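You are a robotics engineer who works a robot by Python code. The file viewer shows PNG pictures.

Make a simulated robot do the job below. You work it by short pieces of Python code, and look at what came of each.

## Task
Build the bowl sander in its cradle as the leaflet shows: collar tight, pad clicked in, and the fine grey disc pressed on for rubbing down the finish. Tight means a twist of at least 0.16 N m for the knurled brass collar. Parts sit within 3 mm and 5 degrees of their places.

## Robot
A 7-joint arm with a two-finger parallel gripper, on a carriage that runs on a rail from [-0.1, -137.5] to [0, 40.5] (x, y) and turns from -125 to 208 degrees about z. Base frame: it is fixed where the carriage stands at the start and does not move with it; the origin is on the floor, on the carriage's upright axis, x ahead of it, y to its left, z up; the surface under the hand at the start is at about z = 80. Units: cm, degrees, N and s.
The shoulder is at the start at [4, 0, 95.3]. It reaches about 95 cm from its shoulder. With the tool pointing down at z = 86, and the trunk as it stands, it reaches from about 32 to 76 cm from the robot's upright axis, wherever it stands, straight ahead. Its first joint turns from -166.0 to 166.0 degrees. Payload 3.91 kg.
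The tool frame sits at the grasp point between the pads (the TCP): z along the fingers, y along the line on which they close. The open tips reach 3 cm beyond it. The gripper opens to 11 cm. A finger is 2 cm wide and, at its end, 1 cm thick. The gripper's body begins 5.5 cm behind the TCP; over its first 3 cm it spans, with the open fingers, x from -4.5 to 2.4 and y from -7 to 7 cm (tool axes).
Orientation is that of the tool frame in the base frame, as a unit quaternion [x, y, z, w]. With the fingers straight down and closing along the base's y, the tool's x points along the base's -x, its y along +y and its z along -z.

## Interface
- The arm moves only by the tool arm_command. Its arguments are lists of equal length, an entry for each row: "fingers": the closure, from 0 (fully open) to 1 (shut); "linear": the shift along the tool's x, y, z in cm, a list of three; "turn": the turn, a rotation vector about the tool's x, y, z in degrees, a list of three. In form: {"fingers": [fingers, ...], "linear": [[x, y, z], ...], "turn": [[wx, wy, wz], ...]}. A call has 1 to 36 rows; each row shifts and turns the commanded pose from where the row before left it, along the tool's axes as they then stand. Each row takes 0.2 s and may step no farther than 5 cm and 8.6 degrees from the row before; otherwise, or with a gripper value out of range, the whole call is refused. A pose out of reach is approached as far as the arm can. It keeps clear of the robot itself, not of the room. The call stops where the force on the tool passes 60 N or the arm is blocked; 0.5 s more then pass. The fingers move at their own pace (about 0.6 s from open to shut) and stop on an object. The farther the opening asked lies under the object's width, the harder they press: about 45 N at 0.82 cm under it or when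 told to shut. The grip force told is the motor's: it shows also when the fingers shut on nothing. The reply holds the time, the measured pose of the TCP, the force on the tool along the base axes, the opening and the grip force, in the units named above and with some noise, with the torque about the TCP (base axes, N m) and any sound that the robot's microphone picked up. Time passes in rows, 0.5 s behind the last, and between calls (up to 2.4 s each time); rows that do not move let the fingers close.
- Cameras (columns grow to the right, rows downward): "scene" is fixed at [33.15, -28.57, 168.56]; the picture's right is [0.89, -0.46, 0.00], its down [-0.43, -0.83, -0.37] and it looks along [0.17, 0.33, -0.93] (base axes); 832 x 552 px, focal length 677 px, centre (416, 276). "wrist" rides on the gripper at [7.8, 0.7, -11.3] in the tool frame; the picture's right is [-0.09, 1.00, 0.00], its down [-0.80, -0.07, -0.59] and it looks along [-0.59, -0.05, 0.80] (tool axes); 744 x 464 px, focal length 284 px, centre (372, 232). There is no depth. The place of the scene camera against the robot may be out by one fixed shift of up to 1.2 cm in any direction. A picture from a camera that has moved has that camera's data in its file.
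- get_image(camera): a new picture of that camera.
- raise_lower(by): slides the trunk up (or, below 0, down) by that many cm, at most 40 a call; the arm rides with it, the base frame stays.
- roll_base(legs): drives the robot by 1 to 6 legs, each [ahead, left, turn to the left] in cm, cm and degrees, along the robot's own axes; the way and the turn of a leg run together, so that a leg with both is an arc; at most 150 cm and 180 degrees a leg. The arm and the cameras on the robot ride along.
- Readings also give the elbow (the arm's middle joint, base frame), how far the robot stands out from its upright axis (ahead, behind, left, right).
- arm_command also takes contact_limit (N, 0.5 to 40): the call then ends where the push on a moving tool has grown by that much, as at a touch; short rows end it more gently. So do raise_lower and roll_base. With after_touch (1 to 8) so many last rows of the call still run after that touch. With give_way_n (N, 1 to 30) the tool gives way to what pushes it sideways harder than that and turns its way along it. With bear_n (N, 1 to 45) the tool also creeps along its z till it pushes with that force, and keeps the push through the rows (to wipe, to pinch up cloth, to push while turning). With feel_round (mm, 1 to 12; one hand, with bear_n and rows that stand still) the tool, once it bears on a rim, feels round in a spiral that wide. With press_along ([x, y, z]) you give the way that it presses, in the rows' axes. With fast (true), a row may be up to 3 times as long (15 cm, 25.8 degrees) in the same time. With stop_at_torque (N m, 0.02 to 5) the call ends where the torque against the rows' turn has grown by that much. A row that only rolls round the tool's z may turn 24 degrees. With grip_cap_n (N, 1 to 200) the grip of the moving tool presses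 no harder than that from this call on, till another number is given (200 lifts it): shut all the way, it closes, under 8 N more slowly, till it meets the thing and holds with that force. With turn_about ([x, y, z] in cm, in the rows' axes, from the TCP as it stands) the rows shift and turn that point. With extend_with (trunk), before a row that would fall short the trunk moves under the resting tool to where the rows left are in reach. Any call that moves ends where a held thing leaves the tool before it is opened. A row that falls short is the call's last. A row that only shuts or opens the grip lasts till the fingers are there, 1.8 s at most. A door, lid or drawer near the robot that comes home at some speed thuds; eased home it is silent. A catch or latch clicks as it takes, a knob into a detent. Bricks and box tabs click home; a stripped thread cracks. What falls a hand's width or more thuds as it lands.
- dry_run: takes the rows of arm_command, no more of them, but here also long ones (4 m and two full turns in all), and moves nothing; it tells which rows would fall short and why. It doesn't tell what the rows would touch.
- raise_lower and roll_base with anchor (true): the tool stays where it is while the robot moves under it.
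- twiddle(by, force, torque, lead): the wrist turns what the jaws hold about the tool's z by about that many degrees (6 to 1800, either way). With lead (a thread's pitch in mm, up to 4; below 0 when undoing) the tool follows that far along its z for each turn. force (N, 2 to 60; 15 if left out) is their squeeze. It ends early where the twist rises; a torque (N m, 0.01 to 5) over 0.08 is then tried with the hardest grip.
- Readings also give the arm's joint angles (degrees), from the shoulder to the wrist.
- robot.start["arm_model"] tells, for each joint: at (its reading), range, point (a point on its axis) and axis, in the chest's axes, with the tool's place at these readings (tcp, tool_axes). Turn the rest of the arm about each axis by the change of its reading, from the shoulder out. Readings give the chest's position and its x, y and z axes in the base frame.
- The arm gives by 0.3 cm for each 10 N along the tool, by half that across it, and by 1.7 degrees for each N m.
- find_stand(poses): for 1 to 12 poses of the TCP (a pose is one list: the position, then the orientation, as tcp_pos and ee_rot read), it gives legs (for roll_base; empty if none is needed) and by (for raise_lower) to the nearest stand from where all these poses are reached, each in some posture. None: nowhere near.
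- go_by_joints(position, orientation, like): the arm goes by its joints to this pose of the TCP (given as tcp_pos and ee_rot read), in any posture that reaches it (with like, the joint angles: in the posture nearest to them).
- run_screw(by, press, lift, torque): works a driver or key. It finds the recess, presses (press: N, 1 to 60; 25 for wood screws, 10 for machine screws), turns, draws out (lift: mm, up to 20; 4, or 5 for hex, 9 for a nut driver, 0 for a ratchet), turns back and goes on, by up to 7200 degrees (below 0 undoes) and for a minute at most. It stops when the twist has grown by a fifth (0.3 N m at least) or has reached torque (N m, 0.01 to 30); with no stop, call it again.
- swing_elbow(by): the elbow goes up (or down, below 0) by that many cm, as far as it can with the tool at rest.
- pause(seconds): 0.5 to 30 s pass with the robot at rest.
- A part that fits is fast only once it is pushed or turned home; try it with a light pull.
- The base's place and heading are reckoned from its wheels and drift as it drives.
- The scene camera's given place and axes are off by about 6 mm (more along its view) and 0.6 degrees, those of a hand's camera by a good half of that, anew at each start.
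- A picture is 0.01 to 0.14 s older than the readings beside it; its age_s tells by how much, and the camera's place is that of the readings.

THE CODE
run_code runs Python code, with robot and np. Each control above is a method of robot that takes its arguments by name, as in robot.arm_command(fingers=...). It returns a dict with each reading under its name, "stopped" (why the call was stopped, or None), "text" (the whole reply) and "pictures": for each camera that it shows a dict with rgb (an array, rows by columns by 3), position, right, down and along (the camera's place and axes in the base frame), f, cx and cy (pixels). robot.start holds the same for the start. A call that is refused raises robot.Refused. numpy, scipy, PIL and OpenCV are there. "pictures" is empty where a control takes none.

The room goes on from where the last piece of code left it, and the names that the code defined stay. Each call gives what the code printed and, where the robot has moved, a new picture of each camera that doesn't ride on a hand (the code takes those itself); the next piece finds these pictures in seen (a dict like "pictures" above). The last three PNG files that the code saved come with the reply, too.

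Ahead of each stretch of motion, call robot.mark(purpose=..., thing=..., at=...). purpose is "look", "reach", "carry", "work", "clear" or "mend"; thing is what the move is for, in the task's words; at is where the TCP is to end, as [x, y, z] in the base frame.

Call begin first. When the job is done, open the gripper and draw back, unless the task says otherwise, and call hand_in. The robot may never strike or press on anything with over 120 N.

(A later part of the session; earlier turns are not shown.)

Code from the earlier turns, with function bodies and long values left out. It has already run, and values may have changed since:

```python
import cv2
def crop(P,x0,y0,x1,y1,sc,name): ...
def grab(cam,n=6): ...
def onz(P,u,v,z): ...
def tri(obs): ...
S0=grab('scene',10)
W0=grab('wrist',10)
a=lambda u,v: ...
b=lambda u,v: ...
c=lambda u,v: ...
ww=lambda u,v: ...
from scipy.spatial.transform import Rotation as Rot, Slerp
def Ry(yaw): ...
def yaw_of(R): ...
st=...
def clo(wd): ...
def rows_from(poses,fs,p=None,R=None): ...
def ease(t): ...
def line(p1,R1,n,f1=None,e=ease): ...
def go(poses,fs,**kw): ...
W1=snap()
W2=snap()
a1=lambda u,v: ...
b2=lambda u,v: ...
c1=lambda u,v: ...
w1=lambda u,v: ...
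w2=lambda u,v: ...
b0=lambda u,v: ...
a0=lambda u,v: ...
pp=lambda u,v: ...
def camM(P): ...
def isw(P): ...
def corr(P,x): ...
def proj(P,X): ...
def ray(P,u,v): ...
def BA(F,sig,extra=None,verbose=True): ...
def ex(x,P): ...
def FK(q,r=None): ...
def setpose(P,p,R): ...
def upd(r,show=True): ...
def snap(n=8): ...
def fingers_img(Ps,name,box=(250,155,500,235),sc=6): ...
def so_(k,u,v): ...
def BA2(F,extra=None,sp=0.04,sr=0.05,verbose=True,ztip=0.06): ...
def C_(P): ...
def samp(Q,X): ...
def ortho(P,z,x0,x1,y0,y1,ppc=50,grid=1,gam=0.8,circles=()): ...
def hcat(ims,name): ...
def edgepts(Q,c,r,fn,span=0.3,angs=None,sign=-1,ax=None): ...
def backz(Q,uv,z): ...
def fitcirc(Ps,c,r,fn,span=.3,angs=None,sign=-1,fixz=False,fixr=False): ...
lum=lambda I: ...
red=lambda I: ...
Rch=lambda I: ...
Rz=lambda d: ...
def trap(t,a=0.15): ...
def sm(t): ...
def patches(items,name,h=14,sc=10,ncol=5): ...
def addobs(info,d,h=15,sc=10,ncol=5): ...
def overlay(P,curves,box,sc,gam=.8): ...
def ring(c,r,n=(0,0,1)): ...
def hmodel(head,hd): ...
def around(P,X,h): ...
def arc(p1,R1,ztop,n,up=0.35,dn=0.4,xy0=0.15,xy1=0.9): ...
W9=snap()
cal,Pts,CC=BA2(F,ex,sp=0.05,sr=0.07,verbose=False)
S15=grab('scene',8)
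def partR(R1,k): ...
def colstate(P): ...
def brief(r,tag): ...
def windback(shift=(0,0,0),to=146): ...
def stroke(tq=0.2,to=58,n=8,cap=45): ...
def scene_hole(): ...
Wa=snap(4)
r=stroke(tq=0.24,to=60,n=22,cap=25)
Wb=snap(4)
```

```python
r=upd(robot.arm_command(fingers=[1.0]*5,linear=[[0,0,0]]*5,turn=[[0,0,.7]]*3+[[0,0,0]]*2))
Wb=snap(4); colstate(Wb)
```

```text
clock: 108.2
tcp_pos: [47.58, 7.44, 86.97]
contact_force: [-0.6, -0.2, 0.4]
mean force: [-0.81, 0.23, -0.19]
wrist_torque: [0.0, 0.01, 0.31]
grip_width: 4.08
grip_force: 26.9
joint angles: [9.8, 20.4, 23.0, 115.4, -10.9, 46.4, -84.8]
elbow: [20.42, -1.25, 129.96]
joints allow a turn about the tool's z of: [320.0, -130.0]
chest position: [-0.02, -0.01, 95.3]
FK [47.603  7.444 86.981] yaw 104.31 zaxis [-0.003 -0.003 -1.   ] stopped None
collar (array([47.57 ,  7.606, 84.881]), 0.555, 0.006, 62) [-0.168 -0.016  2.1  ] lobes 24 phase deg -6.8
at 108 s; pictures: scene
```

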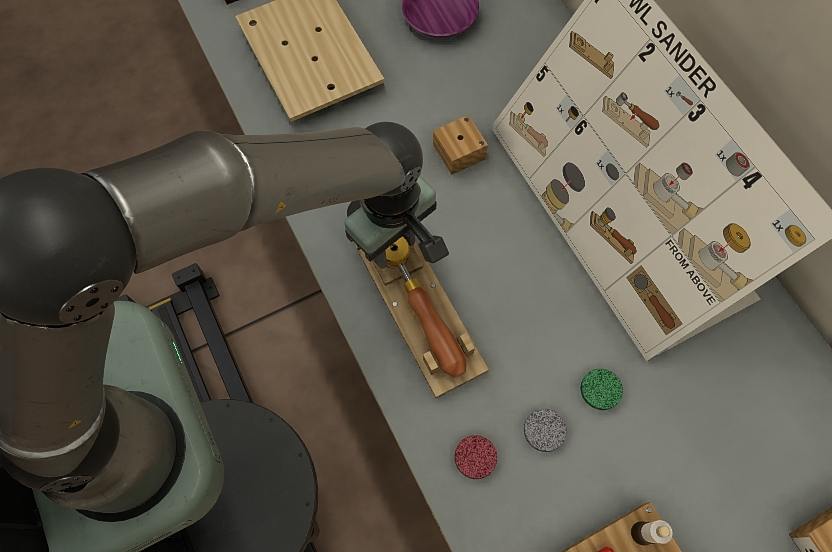

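```python
PADm=fitcirc([S0,W0,W1,W2,W9],[46.2,13.5,86.33],2.5,Rch,.3,sign=1); print(PADm, fitcirc([S15],PADm[0],2.5,Rch,.3,sign=1,fixz=True))
chk=fitcirc([Wb],PADm[0],2.5,Rch,.3,sign=1,fixz=True,fixr=True,angs=np.arange(240,325,2)); print(chk)
PAD=PADm[0]
assert np.linalg.norm(chk[0]-PAD)<0.3
robot.mark(purpose='clear',thing='knurled brass collar',at=st['p'].tolist())
r=upd(robot.arm_command(fingers=[clo(7.4)],linear=[[0,0,0]],turn=[[0,0,0]]),False); st['f']=clo(7.4); brief(r,'open')
Wc=snap(); colstate(Wc)
g=np.array([PAD[0],PAD[1],87.7])
robot.mark(purpose='reach',thing='pad',at=g.tolist())
r=go(*line(g,partR(Ry(102),.6),8))
W21=snap(); S21=grab('scene',8); crop(W21,0,0,744,464,2,'w.png')
pf=fitcirc([W21],PAD,2.5,Rch,.3,sign=1,fixz=True); print(pf,st['R'].T@(pf[0]-st['p']))
hcat([ortho(W21,PAD[2],41,52,9,18,80,circles=[(PAD[0],PAD[1],2.5)]),ortho(W21,85.0,43,52,4,13,80,circles=[(47.5,7.5,.55)])],'a.png')
```

```text
(array([46.19 , 13.504, 86.339]), 2.513, 0.027, 289) (array([46.186, 13.494, 86.339]), 2.523, 0.017, 62)
(array([46.294, 13.229, 86.339]), 2.5, 0.068, 31)
open FK [47.6    7.52  86.981] rd [47.59, 7.44, 86.98] yaw 103.9 z [-0.003 -0.002] F [0.1, 0.0, 0.3] T [0.05, 0.02, -0.02] w 7.4 0.1 None []
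collar (array([47.516,  7.666, 84.881]), 0.54, 0.013, 62) [-0.163  0.039  2.1  ] lobes 24 phase deg -6.8
clock: 110.9
tcp_pos: [46.16, 13.49, 87.74]
contact_force: [-0.1, -0.1, -0.1]
wrist_torque: [-0.02, -0.02, -0.01]
grip_width: 7.4
grip_force: 0.1
joint angles: [2.7, 20.0, 24.3, 114.9, -11.1, 47.6, -74.4]
elbow: [20.43, 1.05, 130.03]
joints allow a turn about the tool's z of: [310.0, -140.0]
chest position: [-0.01, -0.01, 95.3]
FK [46.137 13.588 87.638] yaw 102.29 zaxis [-0.005 -0.003 -1.   ] stopped None
(array([46.196, 13.538, 86.339]), 2.501, 0.013, 62) [ 0.058 -0.054  1.299]
at 111 s; pictures: scene, w.png, a.png
```

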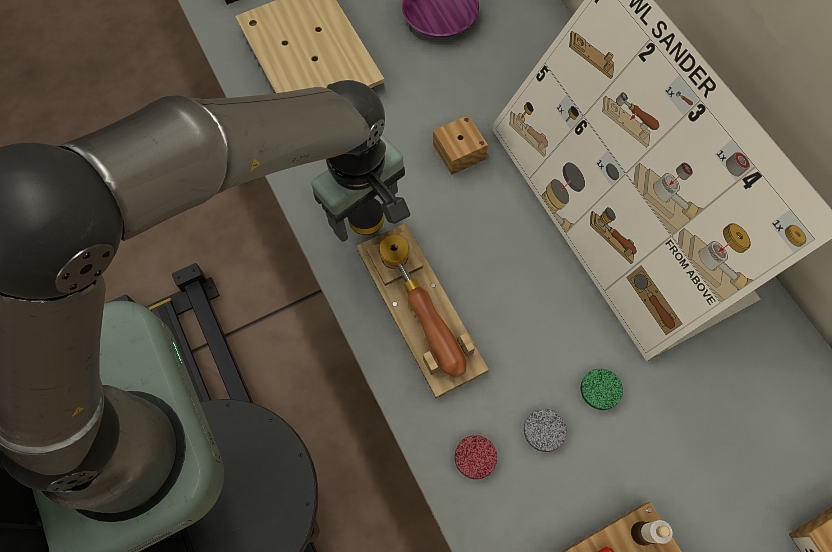

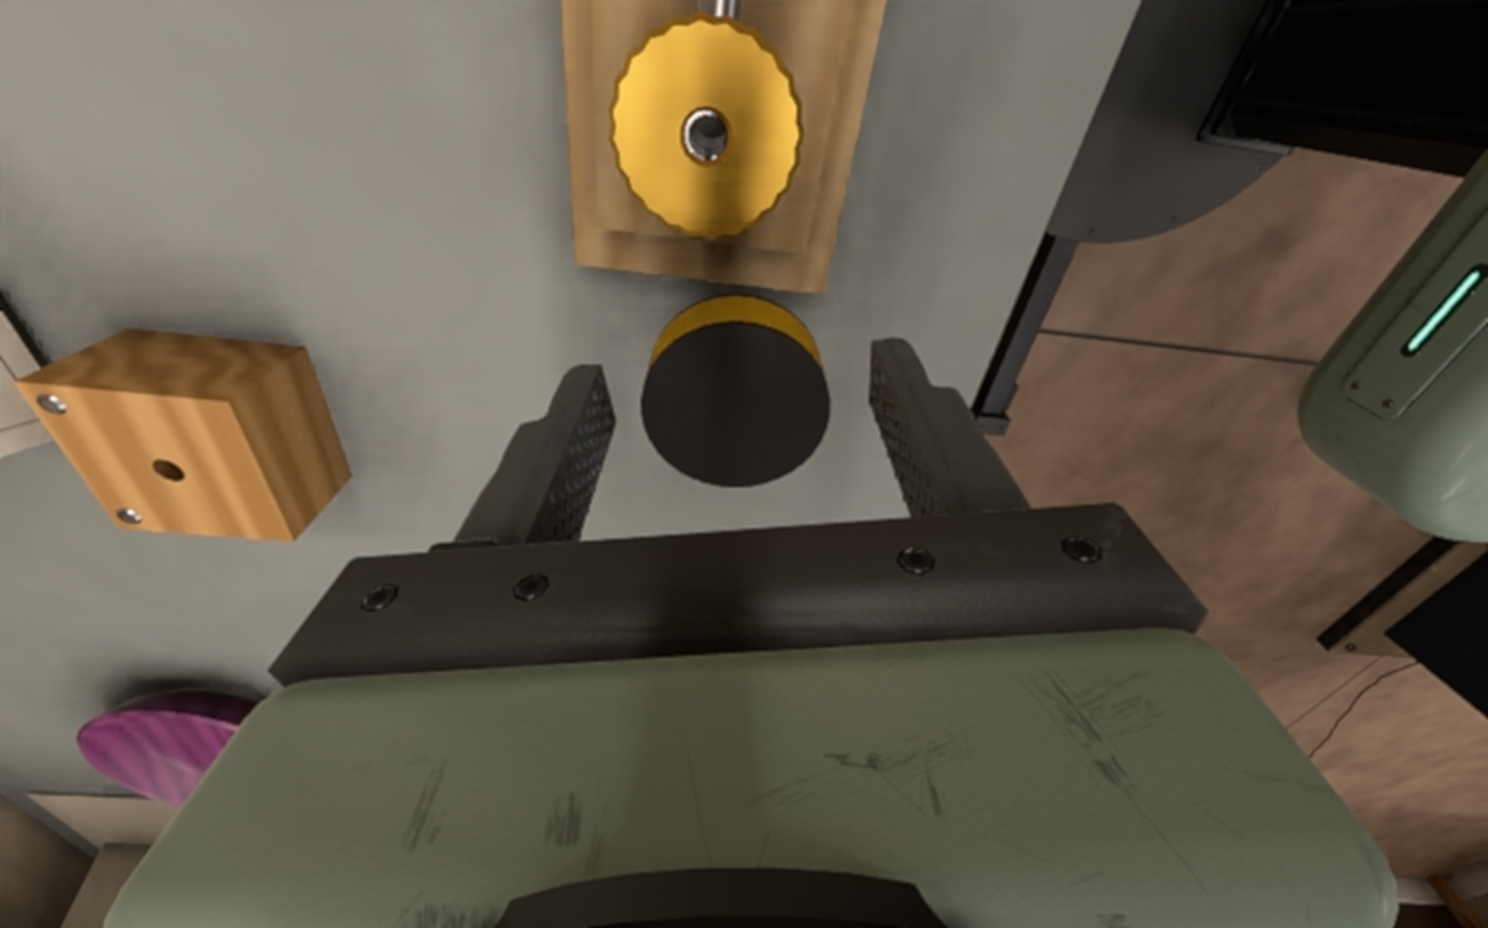

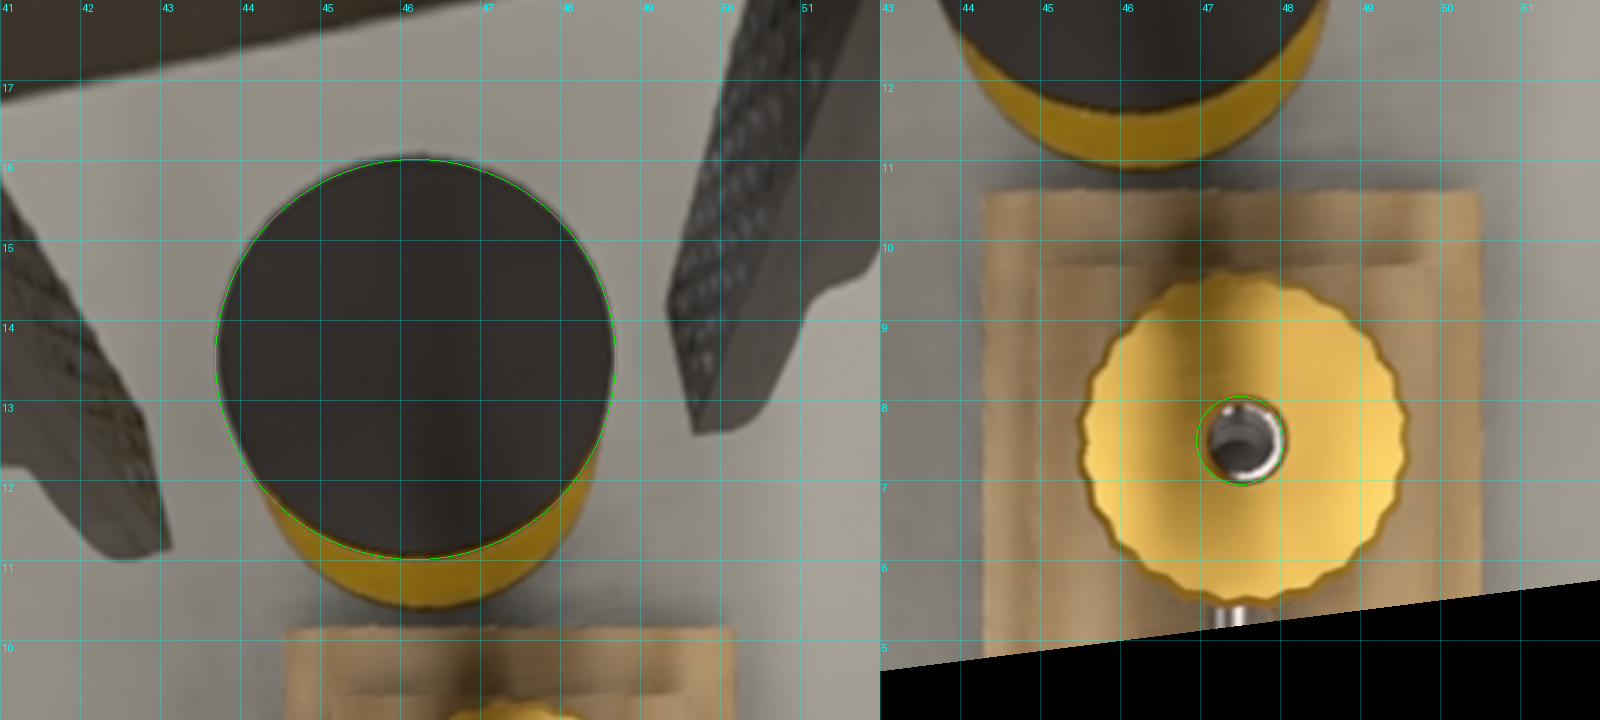

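```python
hole=fitcirc([W21],[47.55,7.5,85.0],2.0,Rch,.2,fixz=True); print(hole,fitcirc([W21],[47.55,7.5,85.0],.53,red,.2,fixz=True,sign=1))
r=upd(robot.arm_command(fingers=[1.0],linear=[[0,0,0]],turn=[[0,0,0]],grip_cap_n=7),False); st['f']=1.0; brief(r,'soft')
if 4.6<r['grip_width']<5.3:
    r=upd(robot.arm_command(fingers=[1.0],linear=[[0,0,0]],turn=[[0,0,0]],grip_cap_n=45),False); brief(r,'firm')
W22=snap(); S22=grab('scene',8); crop(W22,252,100,492,280,6,'w.png')
setpose(W22,W21['tcp'],W21['R'])
for P in (W21,W22):
    print(fitcirc([P],PAD,2.5,Rch,.3,sign=1,fixz=True),fitcirc([P],PAD-[0,0,1.85],2.5,red,.3,fixz=True,fixr=True,angs=np.arange(215,350,3)))
for P in (S21,S22): print(fitcirc([P],PAD,2.5,Rch,.3,sign=1,fixz=True,fixr=True,angs=np.arange(190,330,3)),fitcirc([P],PAD-[0,0,1.85],2.5,red,.3,fixz=True,fixr=True,angs=np.arange(190,320,3)))
```

```text
(array([47.544,  7.517, 85.   ]), 1.982, 0.019, 62) (array([47.589,  7.466, 85.   ]), 0.496, 0.007, 62)
soft FK [46.139 13.529 87.665] rd [46.16, 13.49, 87.73] yaw 101.8 z [ 0.001 -0.007] F [-0.4, -0.6, 0.9] T [0.02, 0.02, 0.03] w 4.94 8.8 None []
firm FK [46.139 13.529 87.665] rd [46.16, 13.49, 87.73] yaw 101.8 z [ 0.001 -0.007] F [0.4, 0.4, -0.3] T [-0.01, 0.01, -0.01] w 4.88 42.0 None []
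(array([46.196, 13.538, 86.339]), 2.501, 0.013, 62) (array([46.187, 13.586, 84.489]), 2.5, 0.007, 47)
(array([46.128, 13.528, 86.339]), 2.517, 0.013, 60) (array([46.124, 13.578, 84.489]), 2.5, 0.007, 47)
(array([46.166, 13.481, 86.339]), 2.5, 0.007, 49) (array([46.226, 13.592, 84.489]), 2.5, 0.013, 46)
(array([46.135, 13.48 , 86.339]), 2.5, 0.012, 44) (array([46.177, 13.577, 84.489]), 2.5, 0.019, 43)
at 114 s; pictures: scene, w.png
```

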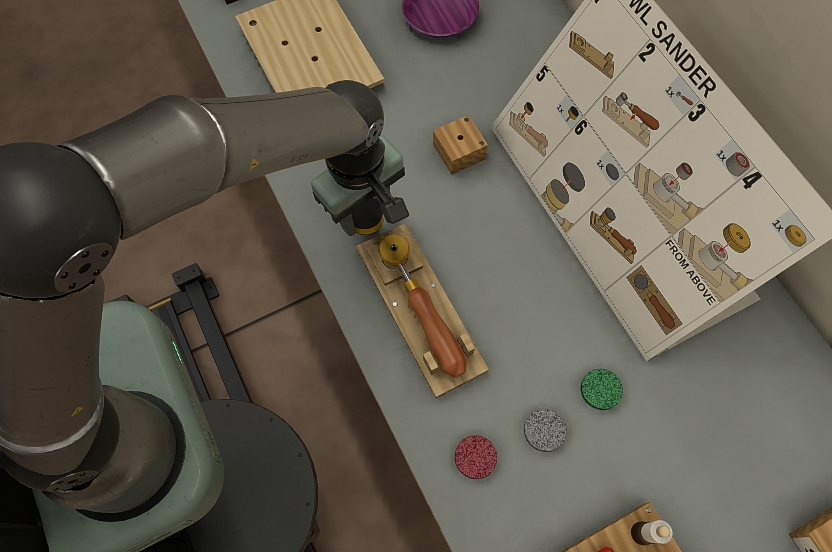

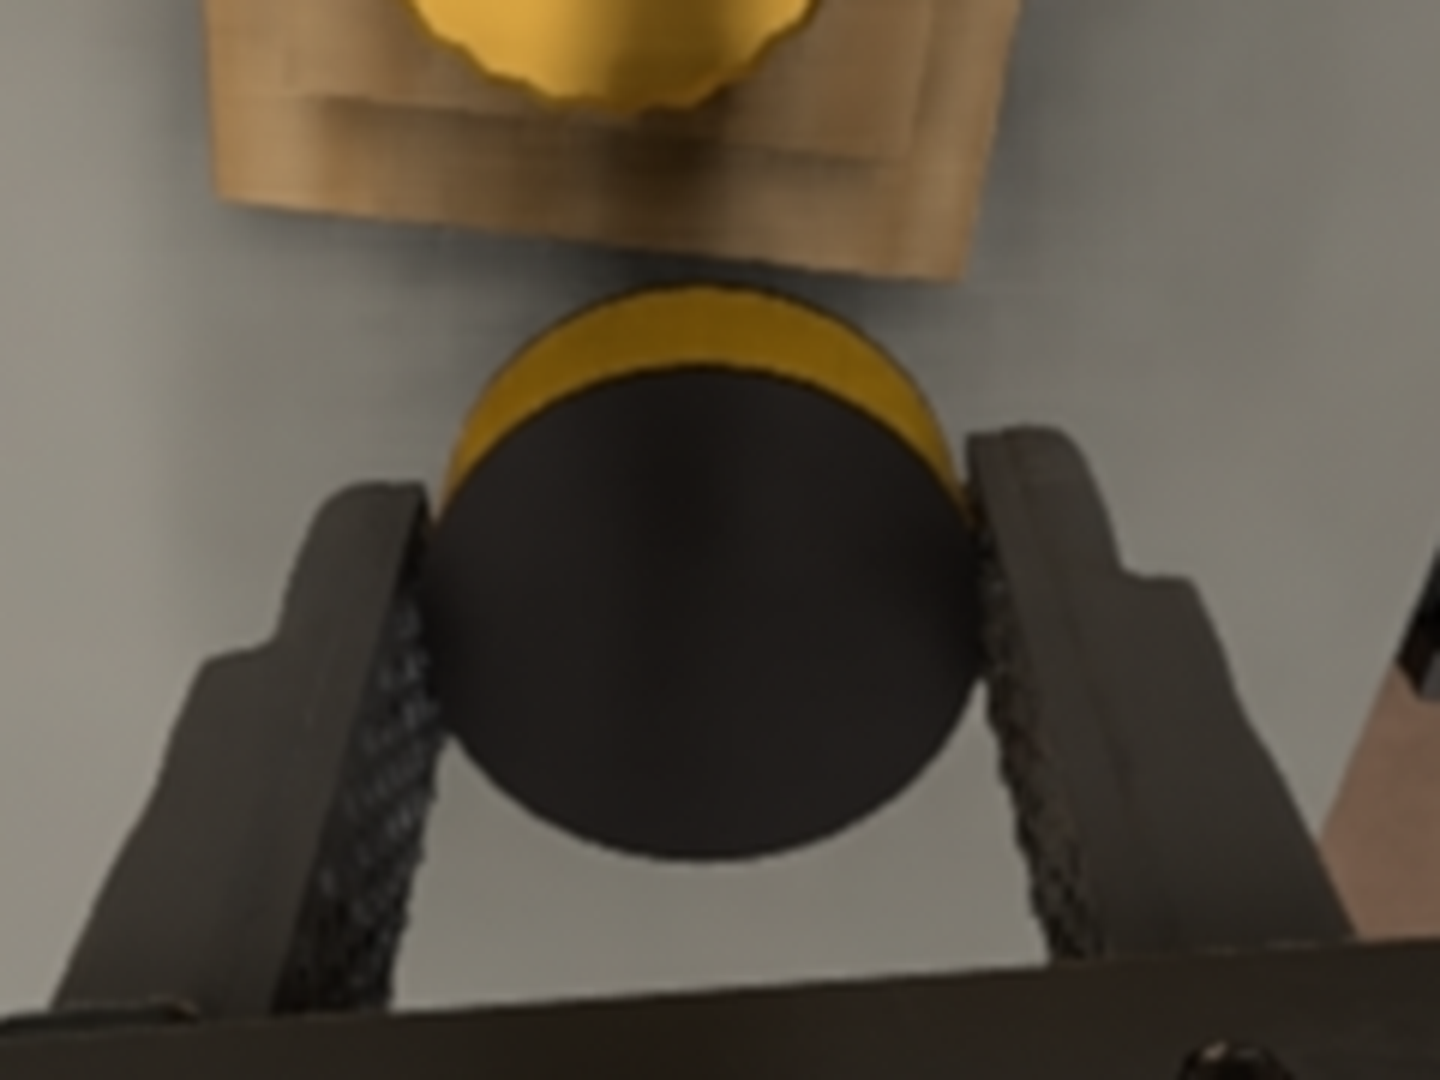

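```python
Ppg=np.array([46.14,13.55,87.66]); Rpg=Rot.from_matrix(np.array([W21['R'],st['R']])).mean().as_matrix(); st['p']=Ppg.copy(); st['R']=Rpg.copy()
padT=W21['R'].T@(np.array([46.128,13.528,86.339])-W21['tcp']); tipT=padT+Rpg.T@np.array([0,0,-6.44]); print(padT,tipT)
tg=Ppg+[1.415,-6.02,5.1]
robot.mark(purpose='carry',thing='pad',at=(tg-[0,0,3.2]).tolist())
ps=arc(tg+[0,0,0.9],Rpg,tg[2]+1.5,13,up=0.55,dn=0.25,xy0=0.3,xy1=0.95)
r=go(ps,[1.0]*13)
W23=snap(); S23=grab('scene',8); crop(W23,252,60,492,280,6,'w.png')
pf=fitcirc([W23],st['p']+st['R']@padT,2.5,Rch,.3,sign=1,fixz=True); print(pf,st['R'].T@(pf[0]-st['p']))
print('tip',st['p']+st['R']@tipT)
print(fitcirc([W23],[47.55,7.5,85.0],1.982,Rch,.2,fixz=True,fixr=True,angs=np.arange(225,340,2)))
hcat([ortho(P,85.0,43,52,2,13,80,circles=[(47.545,7.51,.55),(47.545,7.51,1.98)]) for P in (W23,S23)],'a.png')
info=patches([(W23,k) for k in ('blk_c2','blk_c3','screw1','screw2','wb1')]+[(W22,k) for k in ('cr1','cr2','wc1','wb1','woodhole')],'b.png',h=15)
```

```text
[0.054 0.015 1.299] [ 0.024 -0.004  7.739]
clock: 116.7
tcp_pos: [47.48, 7.5, 93.6]
contact_force: [0.2, -0.3, -0.4]
wrist_torque: [0.03, 0.02, 0.0]
grip_width: 4.88
grip_force: 41.7
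joint angles: [10.1, 14.2, 23.0, 111.3, -7.1, 55.8, -85.6]
elbow: [16.58, -0.69, 131.14]
joints allow a turn about the tool's z of: [270.0, -140.0]
chest position: [-0.01, -0.01, 95.3]
FK [47.528  7.458 93.643] yaw 101.83 zaxis [ 0.002 -0.007 -1.   ] stopped None
(array([47.536,  7.394, 92.344]), 2.51, 0.012, 56) [0.055 0.006 1.299]
tip [47.549  7.385 85.904]
(array([47.557,  7.49 , 85.   ]), 1.982, 0.037, 58)
at 117 s; pictures: scene, w.png, a.png, b.png
```

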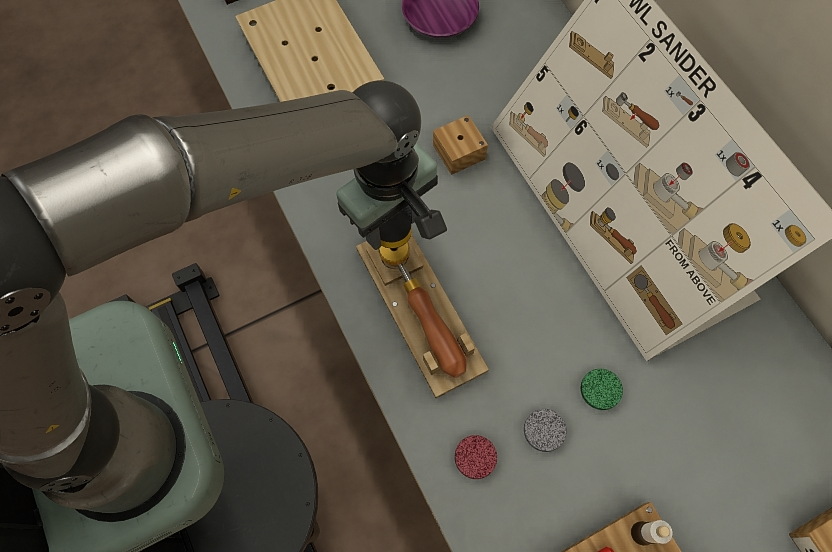

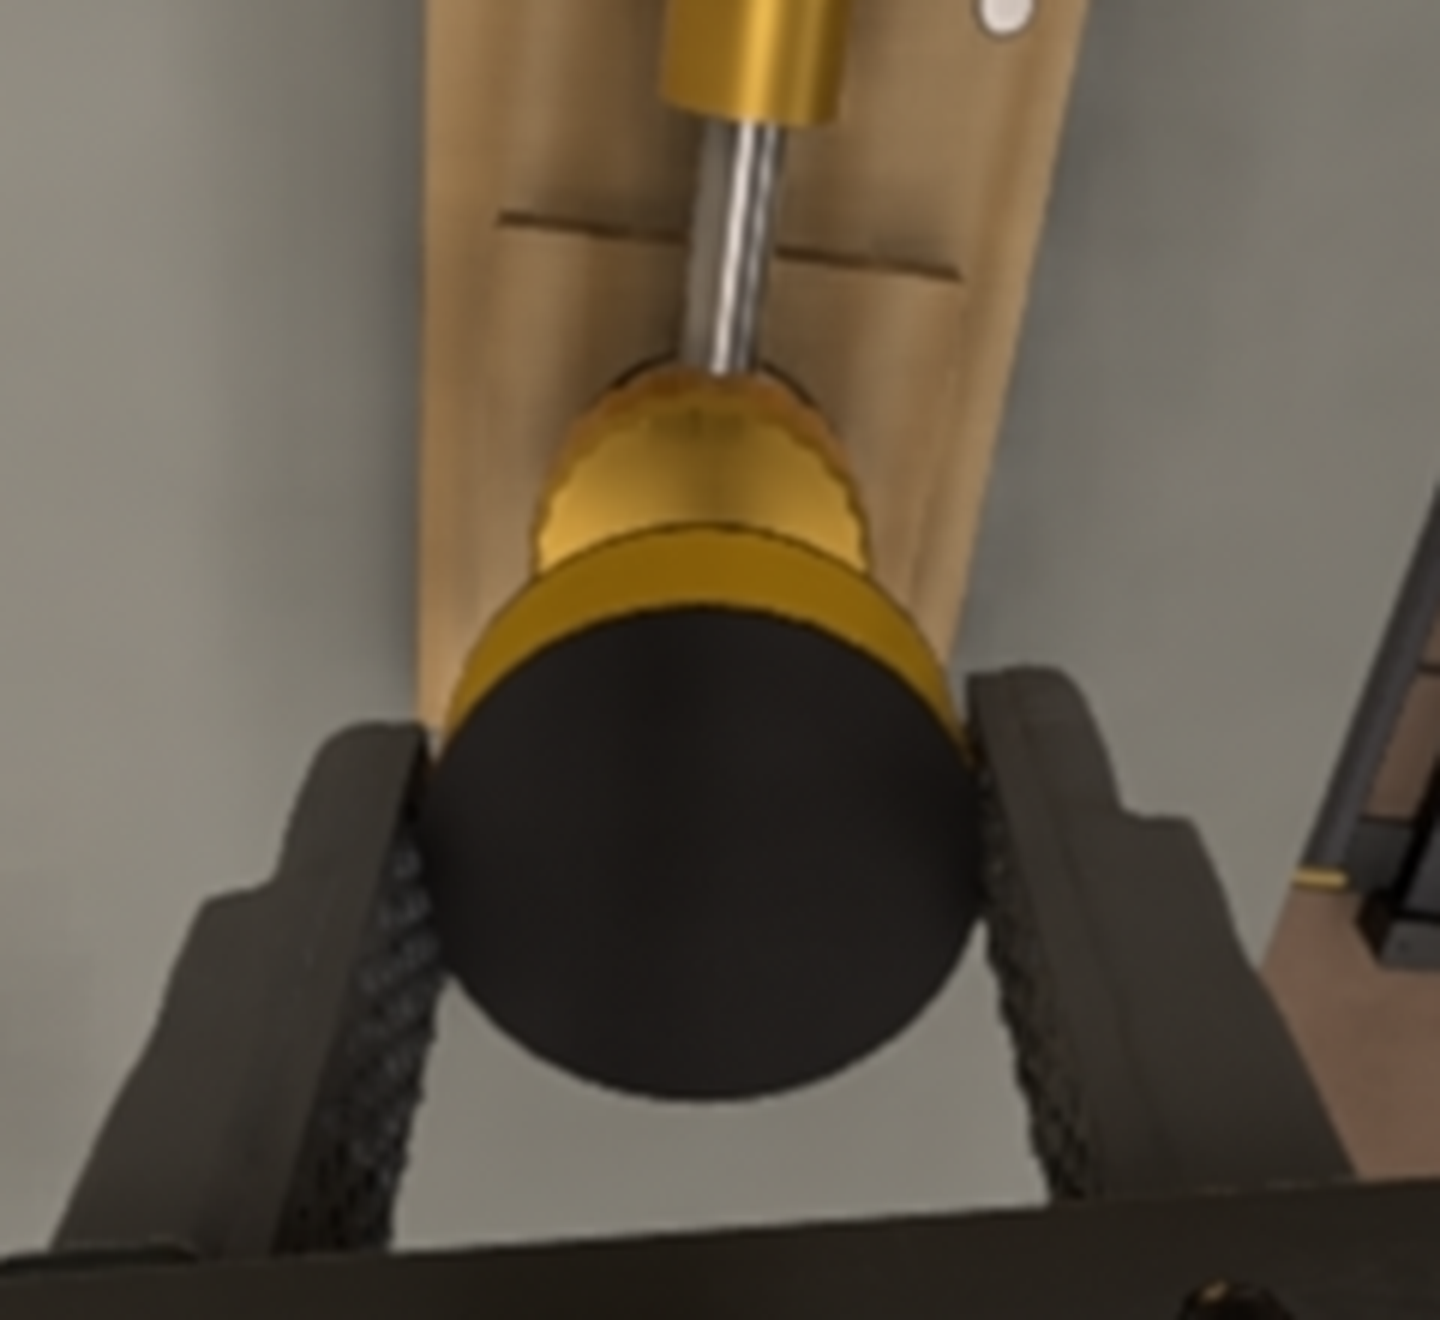

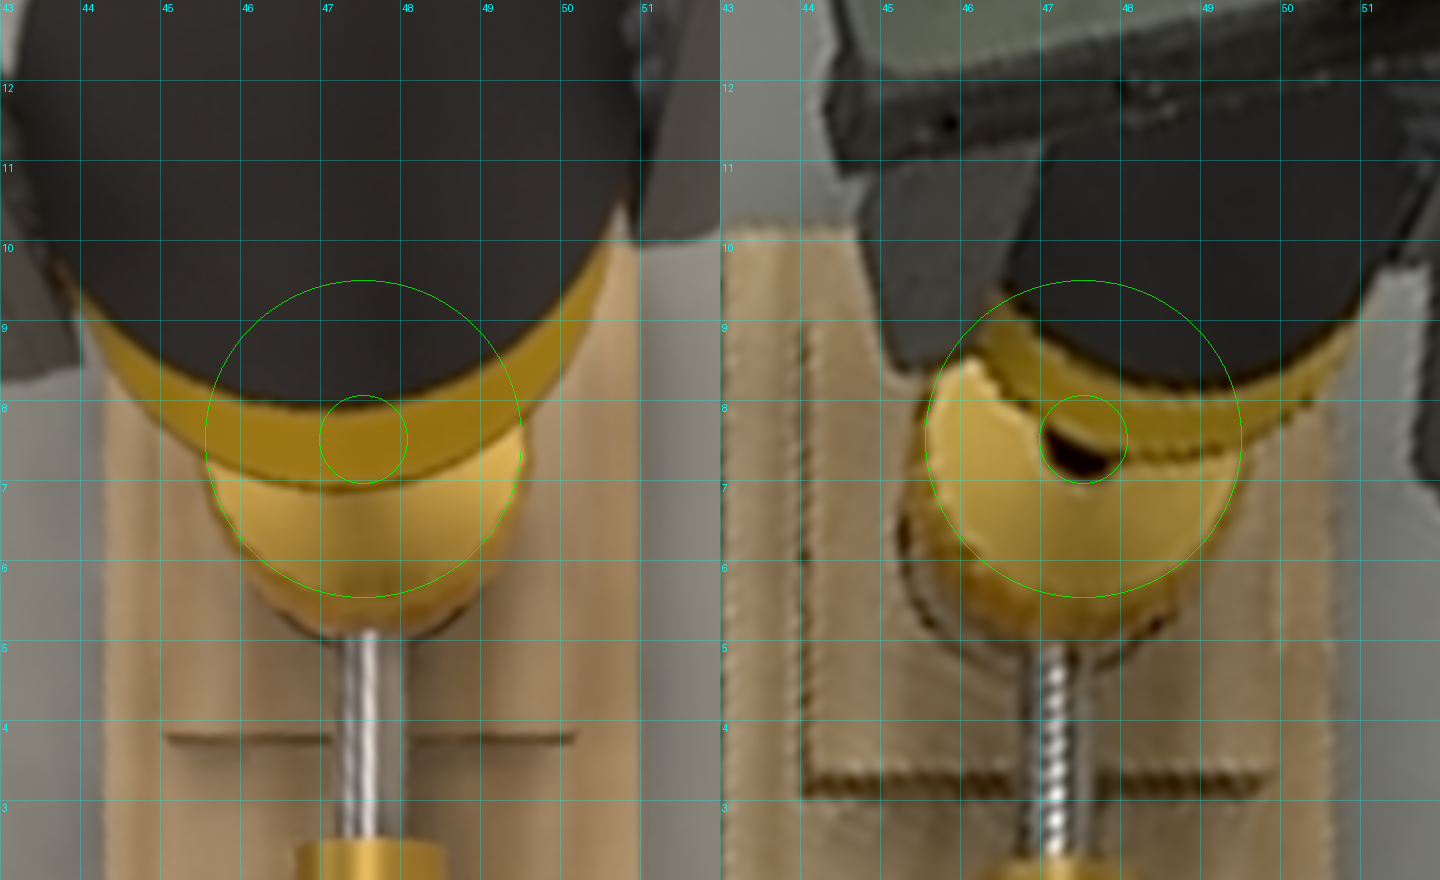

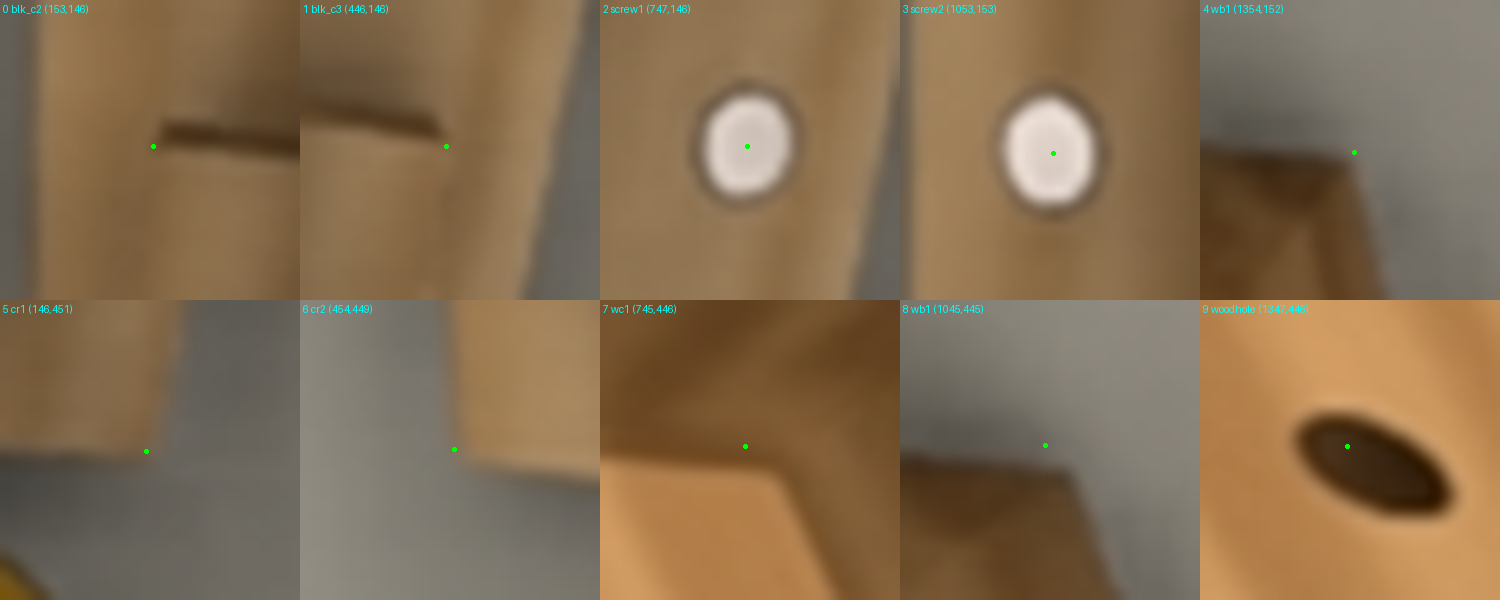

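```python
p0=st['p'].copy(); zs=[.3,.6,.8,1.0,1.2,1.4,1.7,2.05,2.4,2.7,3.0,3.3,3.6,3.85,4.1,4.35,4.6,4.85,5.1]
ps=[(np.r_[p0[:2]+np.array([0.0,0.07])*min(1,(i+1)/2),p0[2]-z],st['R'].copy()) for i,z in enumerate(zs)]
r=go(ps,[1.0]*len(ps),contact_limit=6)
W24=snap(); crop(W24,252,60,492,280,6,'w.png')
pf=fitcirc([W24],st['p']+st['R']@padT,2.5,Rch,.3,sign=1,fixz=True); print(pf,st['R'].T@(pf[0]-st['p'])); print('tip',st['p']+st['R']@tipT)
```

```text
clock: 120.9
tcp_pos: [47.53, 7.52, 89.29]
contact_force: [0.3, 0.3, -0.3]
wrist_torque: [-0.03, -0.04, 0.02]
grip_width: 4.88
grip_force: 42.1
joint angles: [9.1, 17.8, 22.2, 114.4, -9.3, 49.3, -83.6]
elbow: [19.26, -1.04, 130.56]
joints allow a turn about the tool's z of: [320.0, -140.0]
chest position: [-0.01, -0.01, 95.3]
heard: snap
stopped in row 18: the force on the tool changed by as much as was asked; the commanded pose now lies on the row's line, as far along as the tool got
FK [47.545  7.473 89.312] yaw 101.8 zaxis [ 0.003 -0.007 -1.   ] stopped stopped in row 18: the force on the tool changed by as much as was asked; the commanded pose now lies on the row's line, as far along as the tool got
(array([47.558,  7.41 , 88.013]), 2.508, 0.013, 57) [0.055 0.002 1.299]
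tip [47.577  7.398 81.573]
at 121 s; pictures: scene, w.png
```

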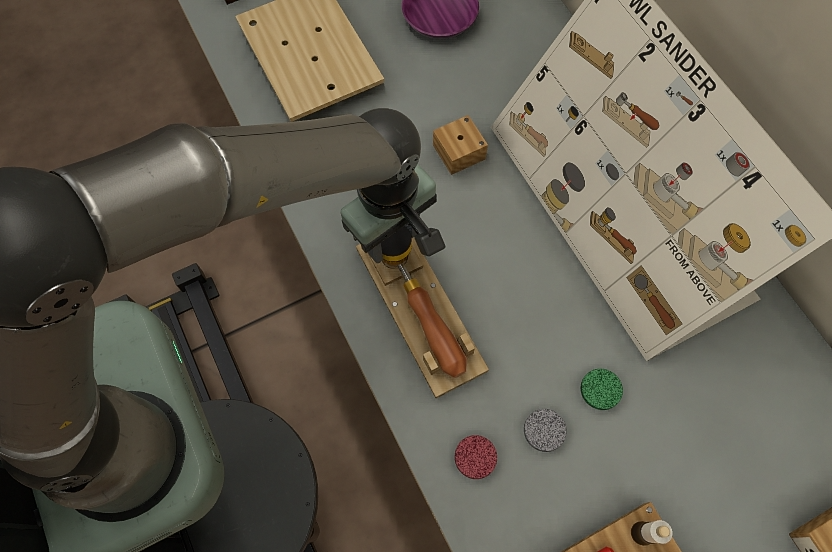

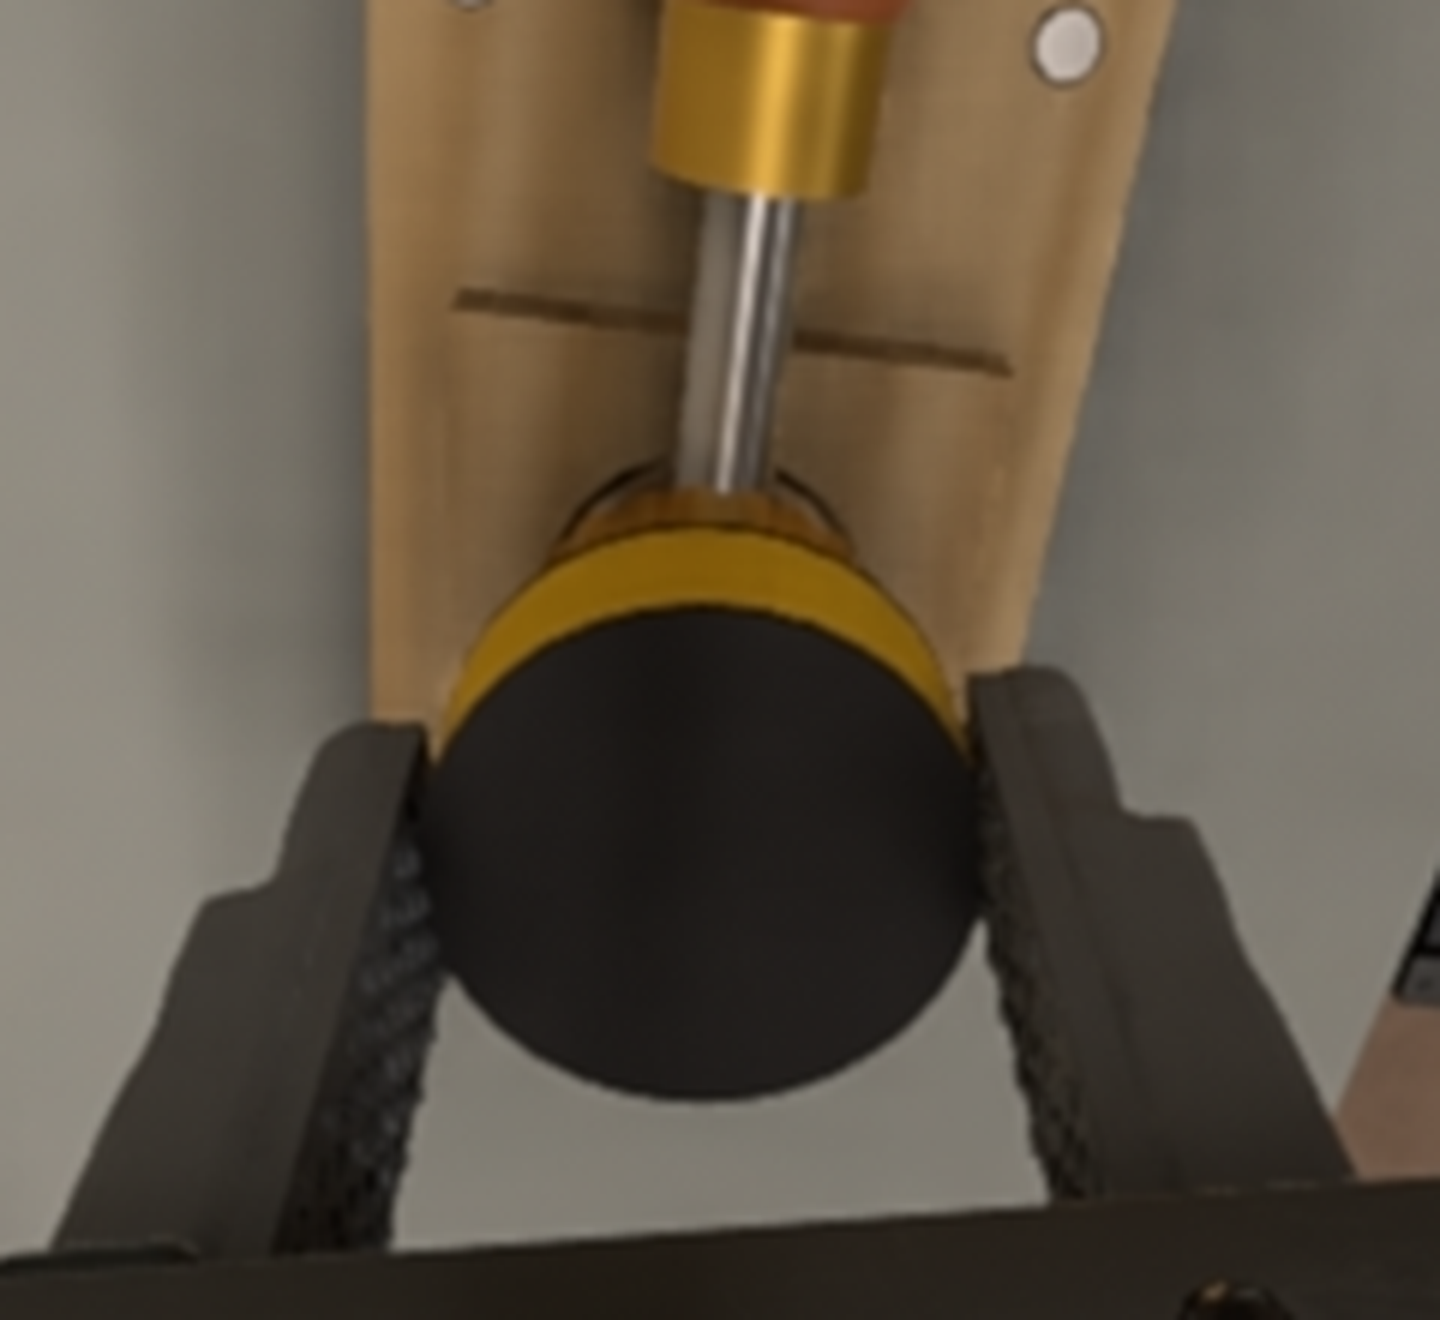

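```python
S24=grab('scene',8)
robot.mark(purpose='work',thing='pad',at=st['p'].tolist())
z0=st['p'][2]
r=upd(robot.arm_command(fingers=[1.0]*6,linear=[[0,0,.13]]*4+[[0,0,0]]*2,turn=[[0,0,0]]*6))
r=upd(robot.arm_command(fingers=[1.0]*7,linear=[[0,0,-.22]]*4+[[0,0,0]]*3,turn=[[0,0,0]]*7))
W25=snap(); S25=grab('scene',8)
hcat([crop(P,302,20,442,200,6,'/tmp/t.jpg') for P in (W24,W25)],'w.png')
pf=fitcirc([W25],st['p']+st['R']@padT,2.5,Rch,.3,sign=1,fixz=True); print(pf,st['R'].T@(pf[0]-st['p']))
def shift(A,B,box):
    x0,y0,x1,y1=box; a_=A['rgb'][y0:y1,x0:x1].mean(-1).astype(np.float32); b_=B['rgb'][y0:y1,x0:x1].mean(-1).astype(np.float32)
    M=np.eye(2,3,dtype=np.float32); cc,M=cv2.findTransformECC(a_,b_,M,cv2.MOTION_TRANSLATION,(3,100,1e-6),None,1); return M[:,2],round(cc,3)
print('ferrule in scene',shift(S24,S25,(403,277,421,295)),'butt',shift(S24,S25,(446,360,468,378)))
```

```text
clock: 122.2
tcp_pos: [47.56, 7.53, 89.28]
contact_force: [-1.5, -1.9, 13.3]
mean force: [-1.87, -3.25, 13.1]
wrist_torque: [-0.04, 0.13, 0.03]
grip_width: 4.88
grip_force: 41.9
joint angles: [8.9, 18.0, 22.2, 114.2, -9.4, 49.5, -83.5]
elbow: [19.06, -1.09, 130.38]
joints allow a turn about the tool's z of: [320.0, -140.0]
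chest position: [-0.07, -0.03, 95.31]
FK [47.521  7.578 89.279] yaw 101.89 zaxis [ 0.    -0.007 -1.   ] stopped None
clock: 123.7
tcp_pos: [47.42, 7.47, 89.49]
contact_force: [-0.5, -2.3, -4.7]
mean force: [0.77, -1.68, -3.83]
wrist_torque: [0.03, -0.02, 0.06]
grip_width: 4.88
grip_force: 42.3
joint angles: [9.2, 17.5, 22.3, 114.4, -9.1, 49.5, -83.8]
elbow: [18.67, -0.75, 130.56]
joints allow a turn about the tool's z of: [320.0, -140.0]
chest position: [0.0, -0.02, 95.3]
FK [47.501  7.487 89.538] yaw 101.89 zaxis [ 0.005 -0.005 -1.   ] stopped None
(array([47.516,  7.426, 88.239]), 2.513, 0.013, 55) [0.055 0.003 1.3  ]
ferrule in scene (array([-0.24 , -0.396], dtype=float32), 0.867) butt (array([ 0.006, -0.447], dtype=float32), 0.812)
at 124 s; pictures: scene, w.png
```

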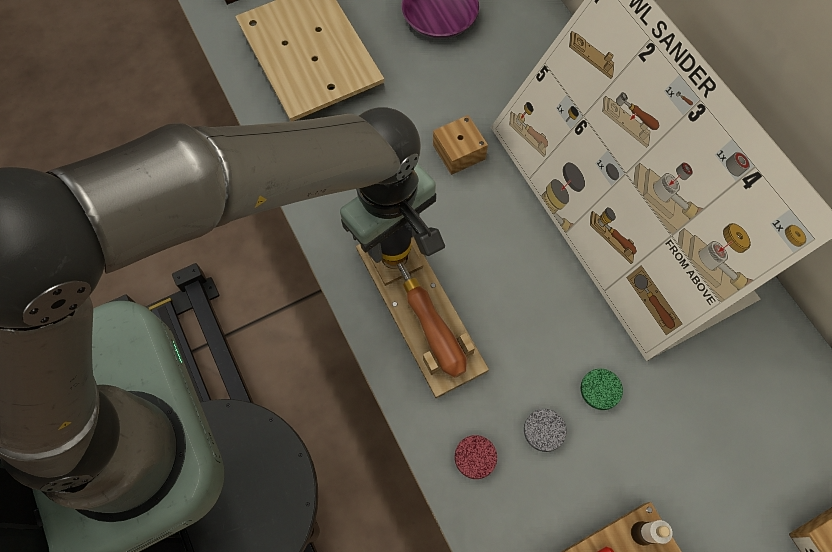

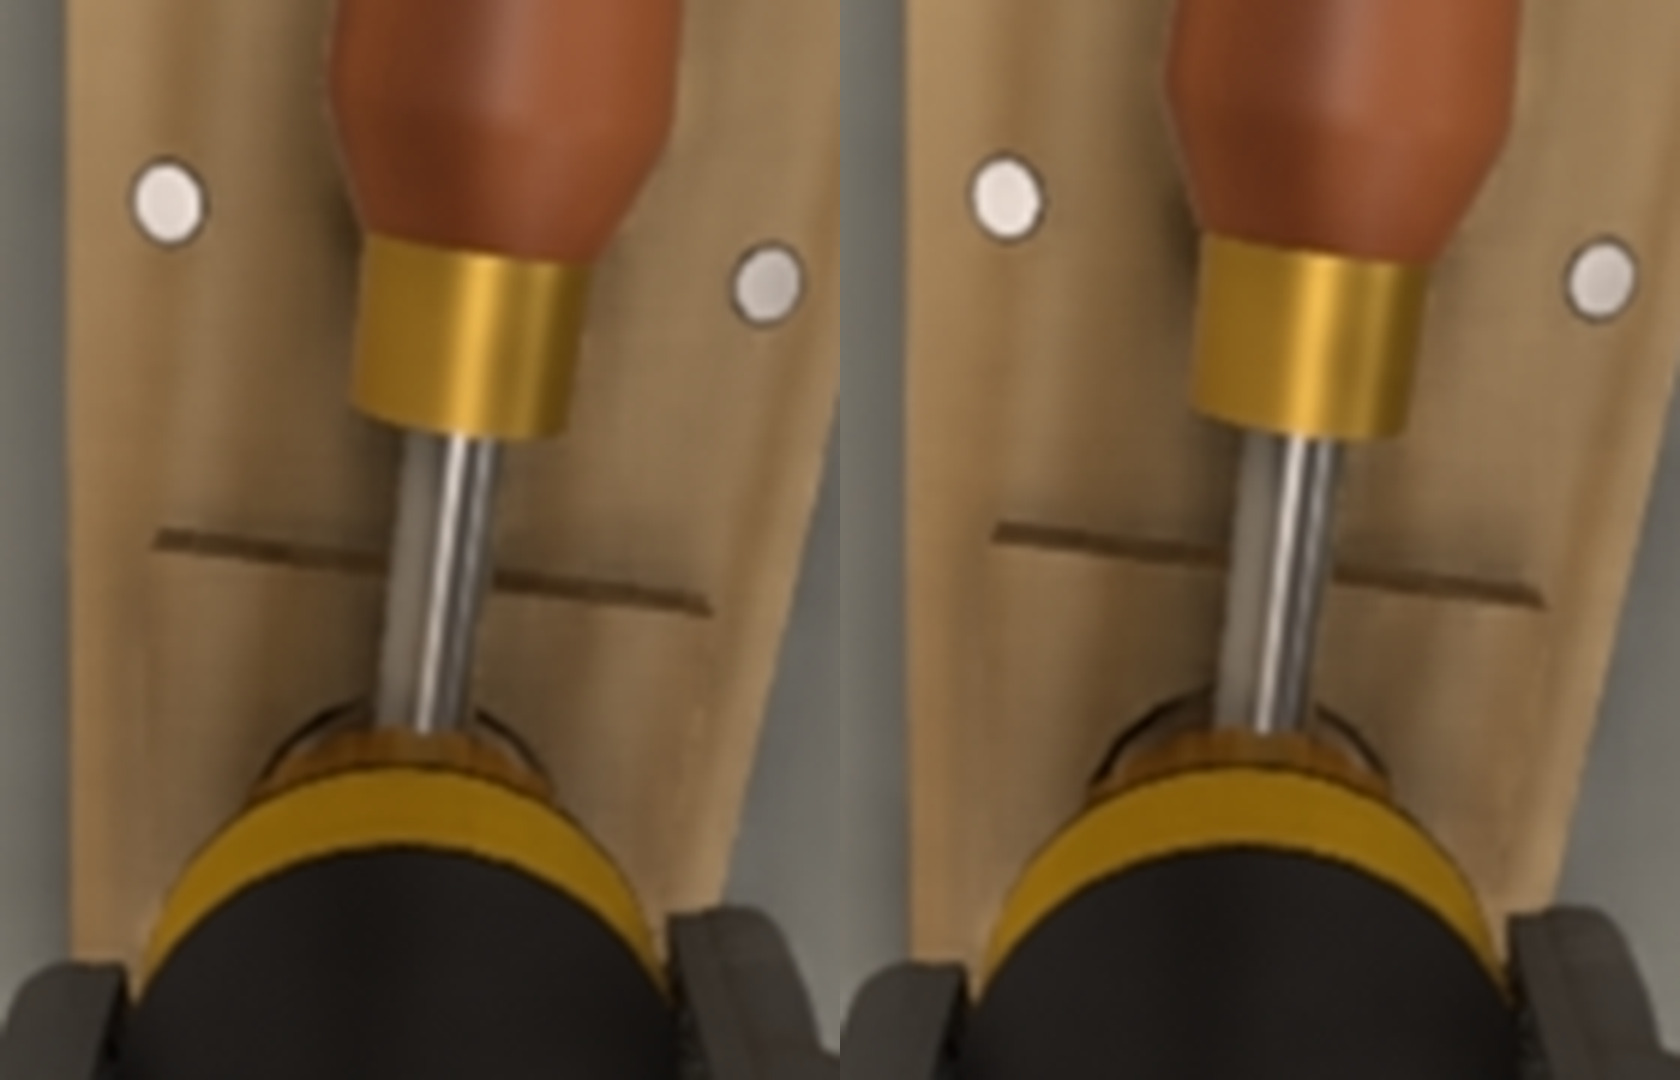

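```python
r=upd(robot.arm_command(fingers=[1.0]*3,linear=[[0,0,.2],[0,0,.17],[0,0,.1]],turn=[[0,0,0]]*3),False); brief(r,'down')
robot.mark(purpose='clear',thing='pad',at=(st['p']+[0,0,3]).tolist())
r=upd(robot.arm_command(fingers=[clo(7.2)],linear=[[0,0,0]],turn=[[0,0,0]]),False); st['f']=clo(7.2); brief(r,'open')
W26=snap(); S26=grab('scene',6)
print(fitcirc([W26],st['p']+st['R']@padT,2.5,Rch,.3,sign=1,fixz=True))
GD=Pts['grey'].copy(); print('grey moved px',shift(S0,S26,(520,405,572,456)))
robot.mark(purpose='reach',thing='fine grey disc',at=[GD[0],GD[1],83.1])
ps=arc([GD[0],GD[1],85.6],Ry(90),93.0,18,up=.27,dn=.5,xy0=0.14,xy1=.96)
r=go(ps,[clo(7.2)]*18)
W27=snap(); S27=grab('scene',10); crop(W27,0,0,744,464,2,'w.png')
hcat([ortho(W27,GD[2],49,59,-28,-18,80,circles=[(GD[0],GD[1],2.7)]),ortho(S27,88.0,43,52,3,13,80,circles=[(47.53,7.47,2.5)])],'a.png')
print(fitcirc([S27,W26],[47.53,7.47,88.0],2.5,Rch,.3,sign=1),fitcirc([S27],[47.53,7.47,88.0],2.5,Rch,.3,sign=1,fixz=True))
```

```text
down FK [47.477  7.529 89.249] rd [47.51, 7.66, 89.37] yaw 101.8 z [ 0.    -0.007] F [-0.5, -1.6, 0.8] T [-0.01, 0.06, 0.01] w 4.88 42.5 None []
open FK [47.498  7.527 89.144] rd [47.59, 7.52, 89.2] yaw 101.8 z [0.003 0.001] F [0.1, -0.6, -0.4] T [0.01, -0.03, -0.01] w 7.14 0.2 None []
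(array([47.491,  7.499, 87.845]), 2.528, 0.013, 62)
grey moved px (array([0.006, 0.   ], dtype=float32), 0.999)
clock: 129.0
tcp_pos: [54.22, -22.72, 85.6]
contact_force: [0.7, -0.8, 0.1]
wrist_torque: [0.03, -0.04, -0.01]
grip_width: 7.14
grip_force: 0.0
joint angles: [32.3, 33.8, 11.1, 93.8, -7.8, 53.0, -108.8]
elbow: [24.96, -12.48, 124.79]
joints allow a turn about the tool's z of: [330.0, -100.0]
chest position: [-0.01, -0.01, 95.3]
FK [ 54.192 -22.677  85.724] yaw 90.41 zaxis [ 0.002 -0.002 -1.   ] stopped None
(array([47.501,  7.472, 87.903]), 2.516, 0.013, 122) (array([47.494,  7.438, 88.   ]), 2.514, 0.014, 62)
at 129 s; pictures: scene, w.png, a.png
```

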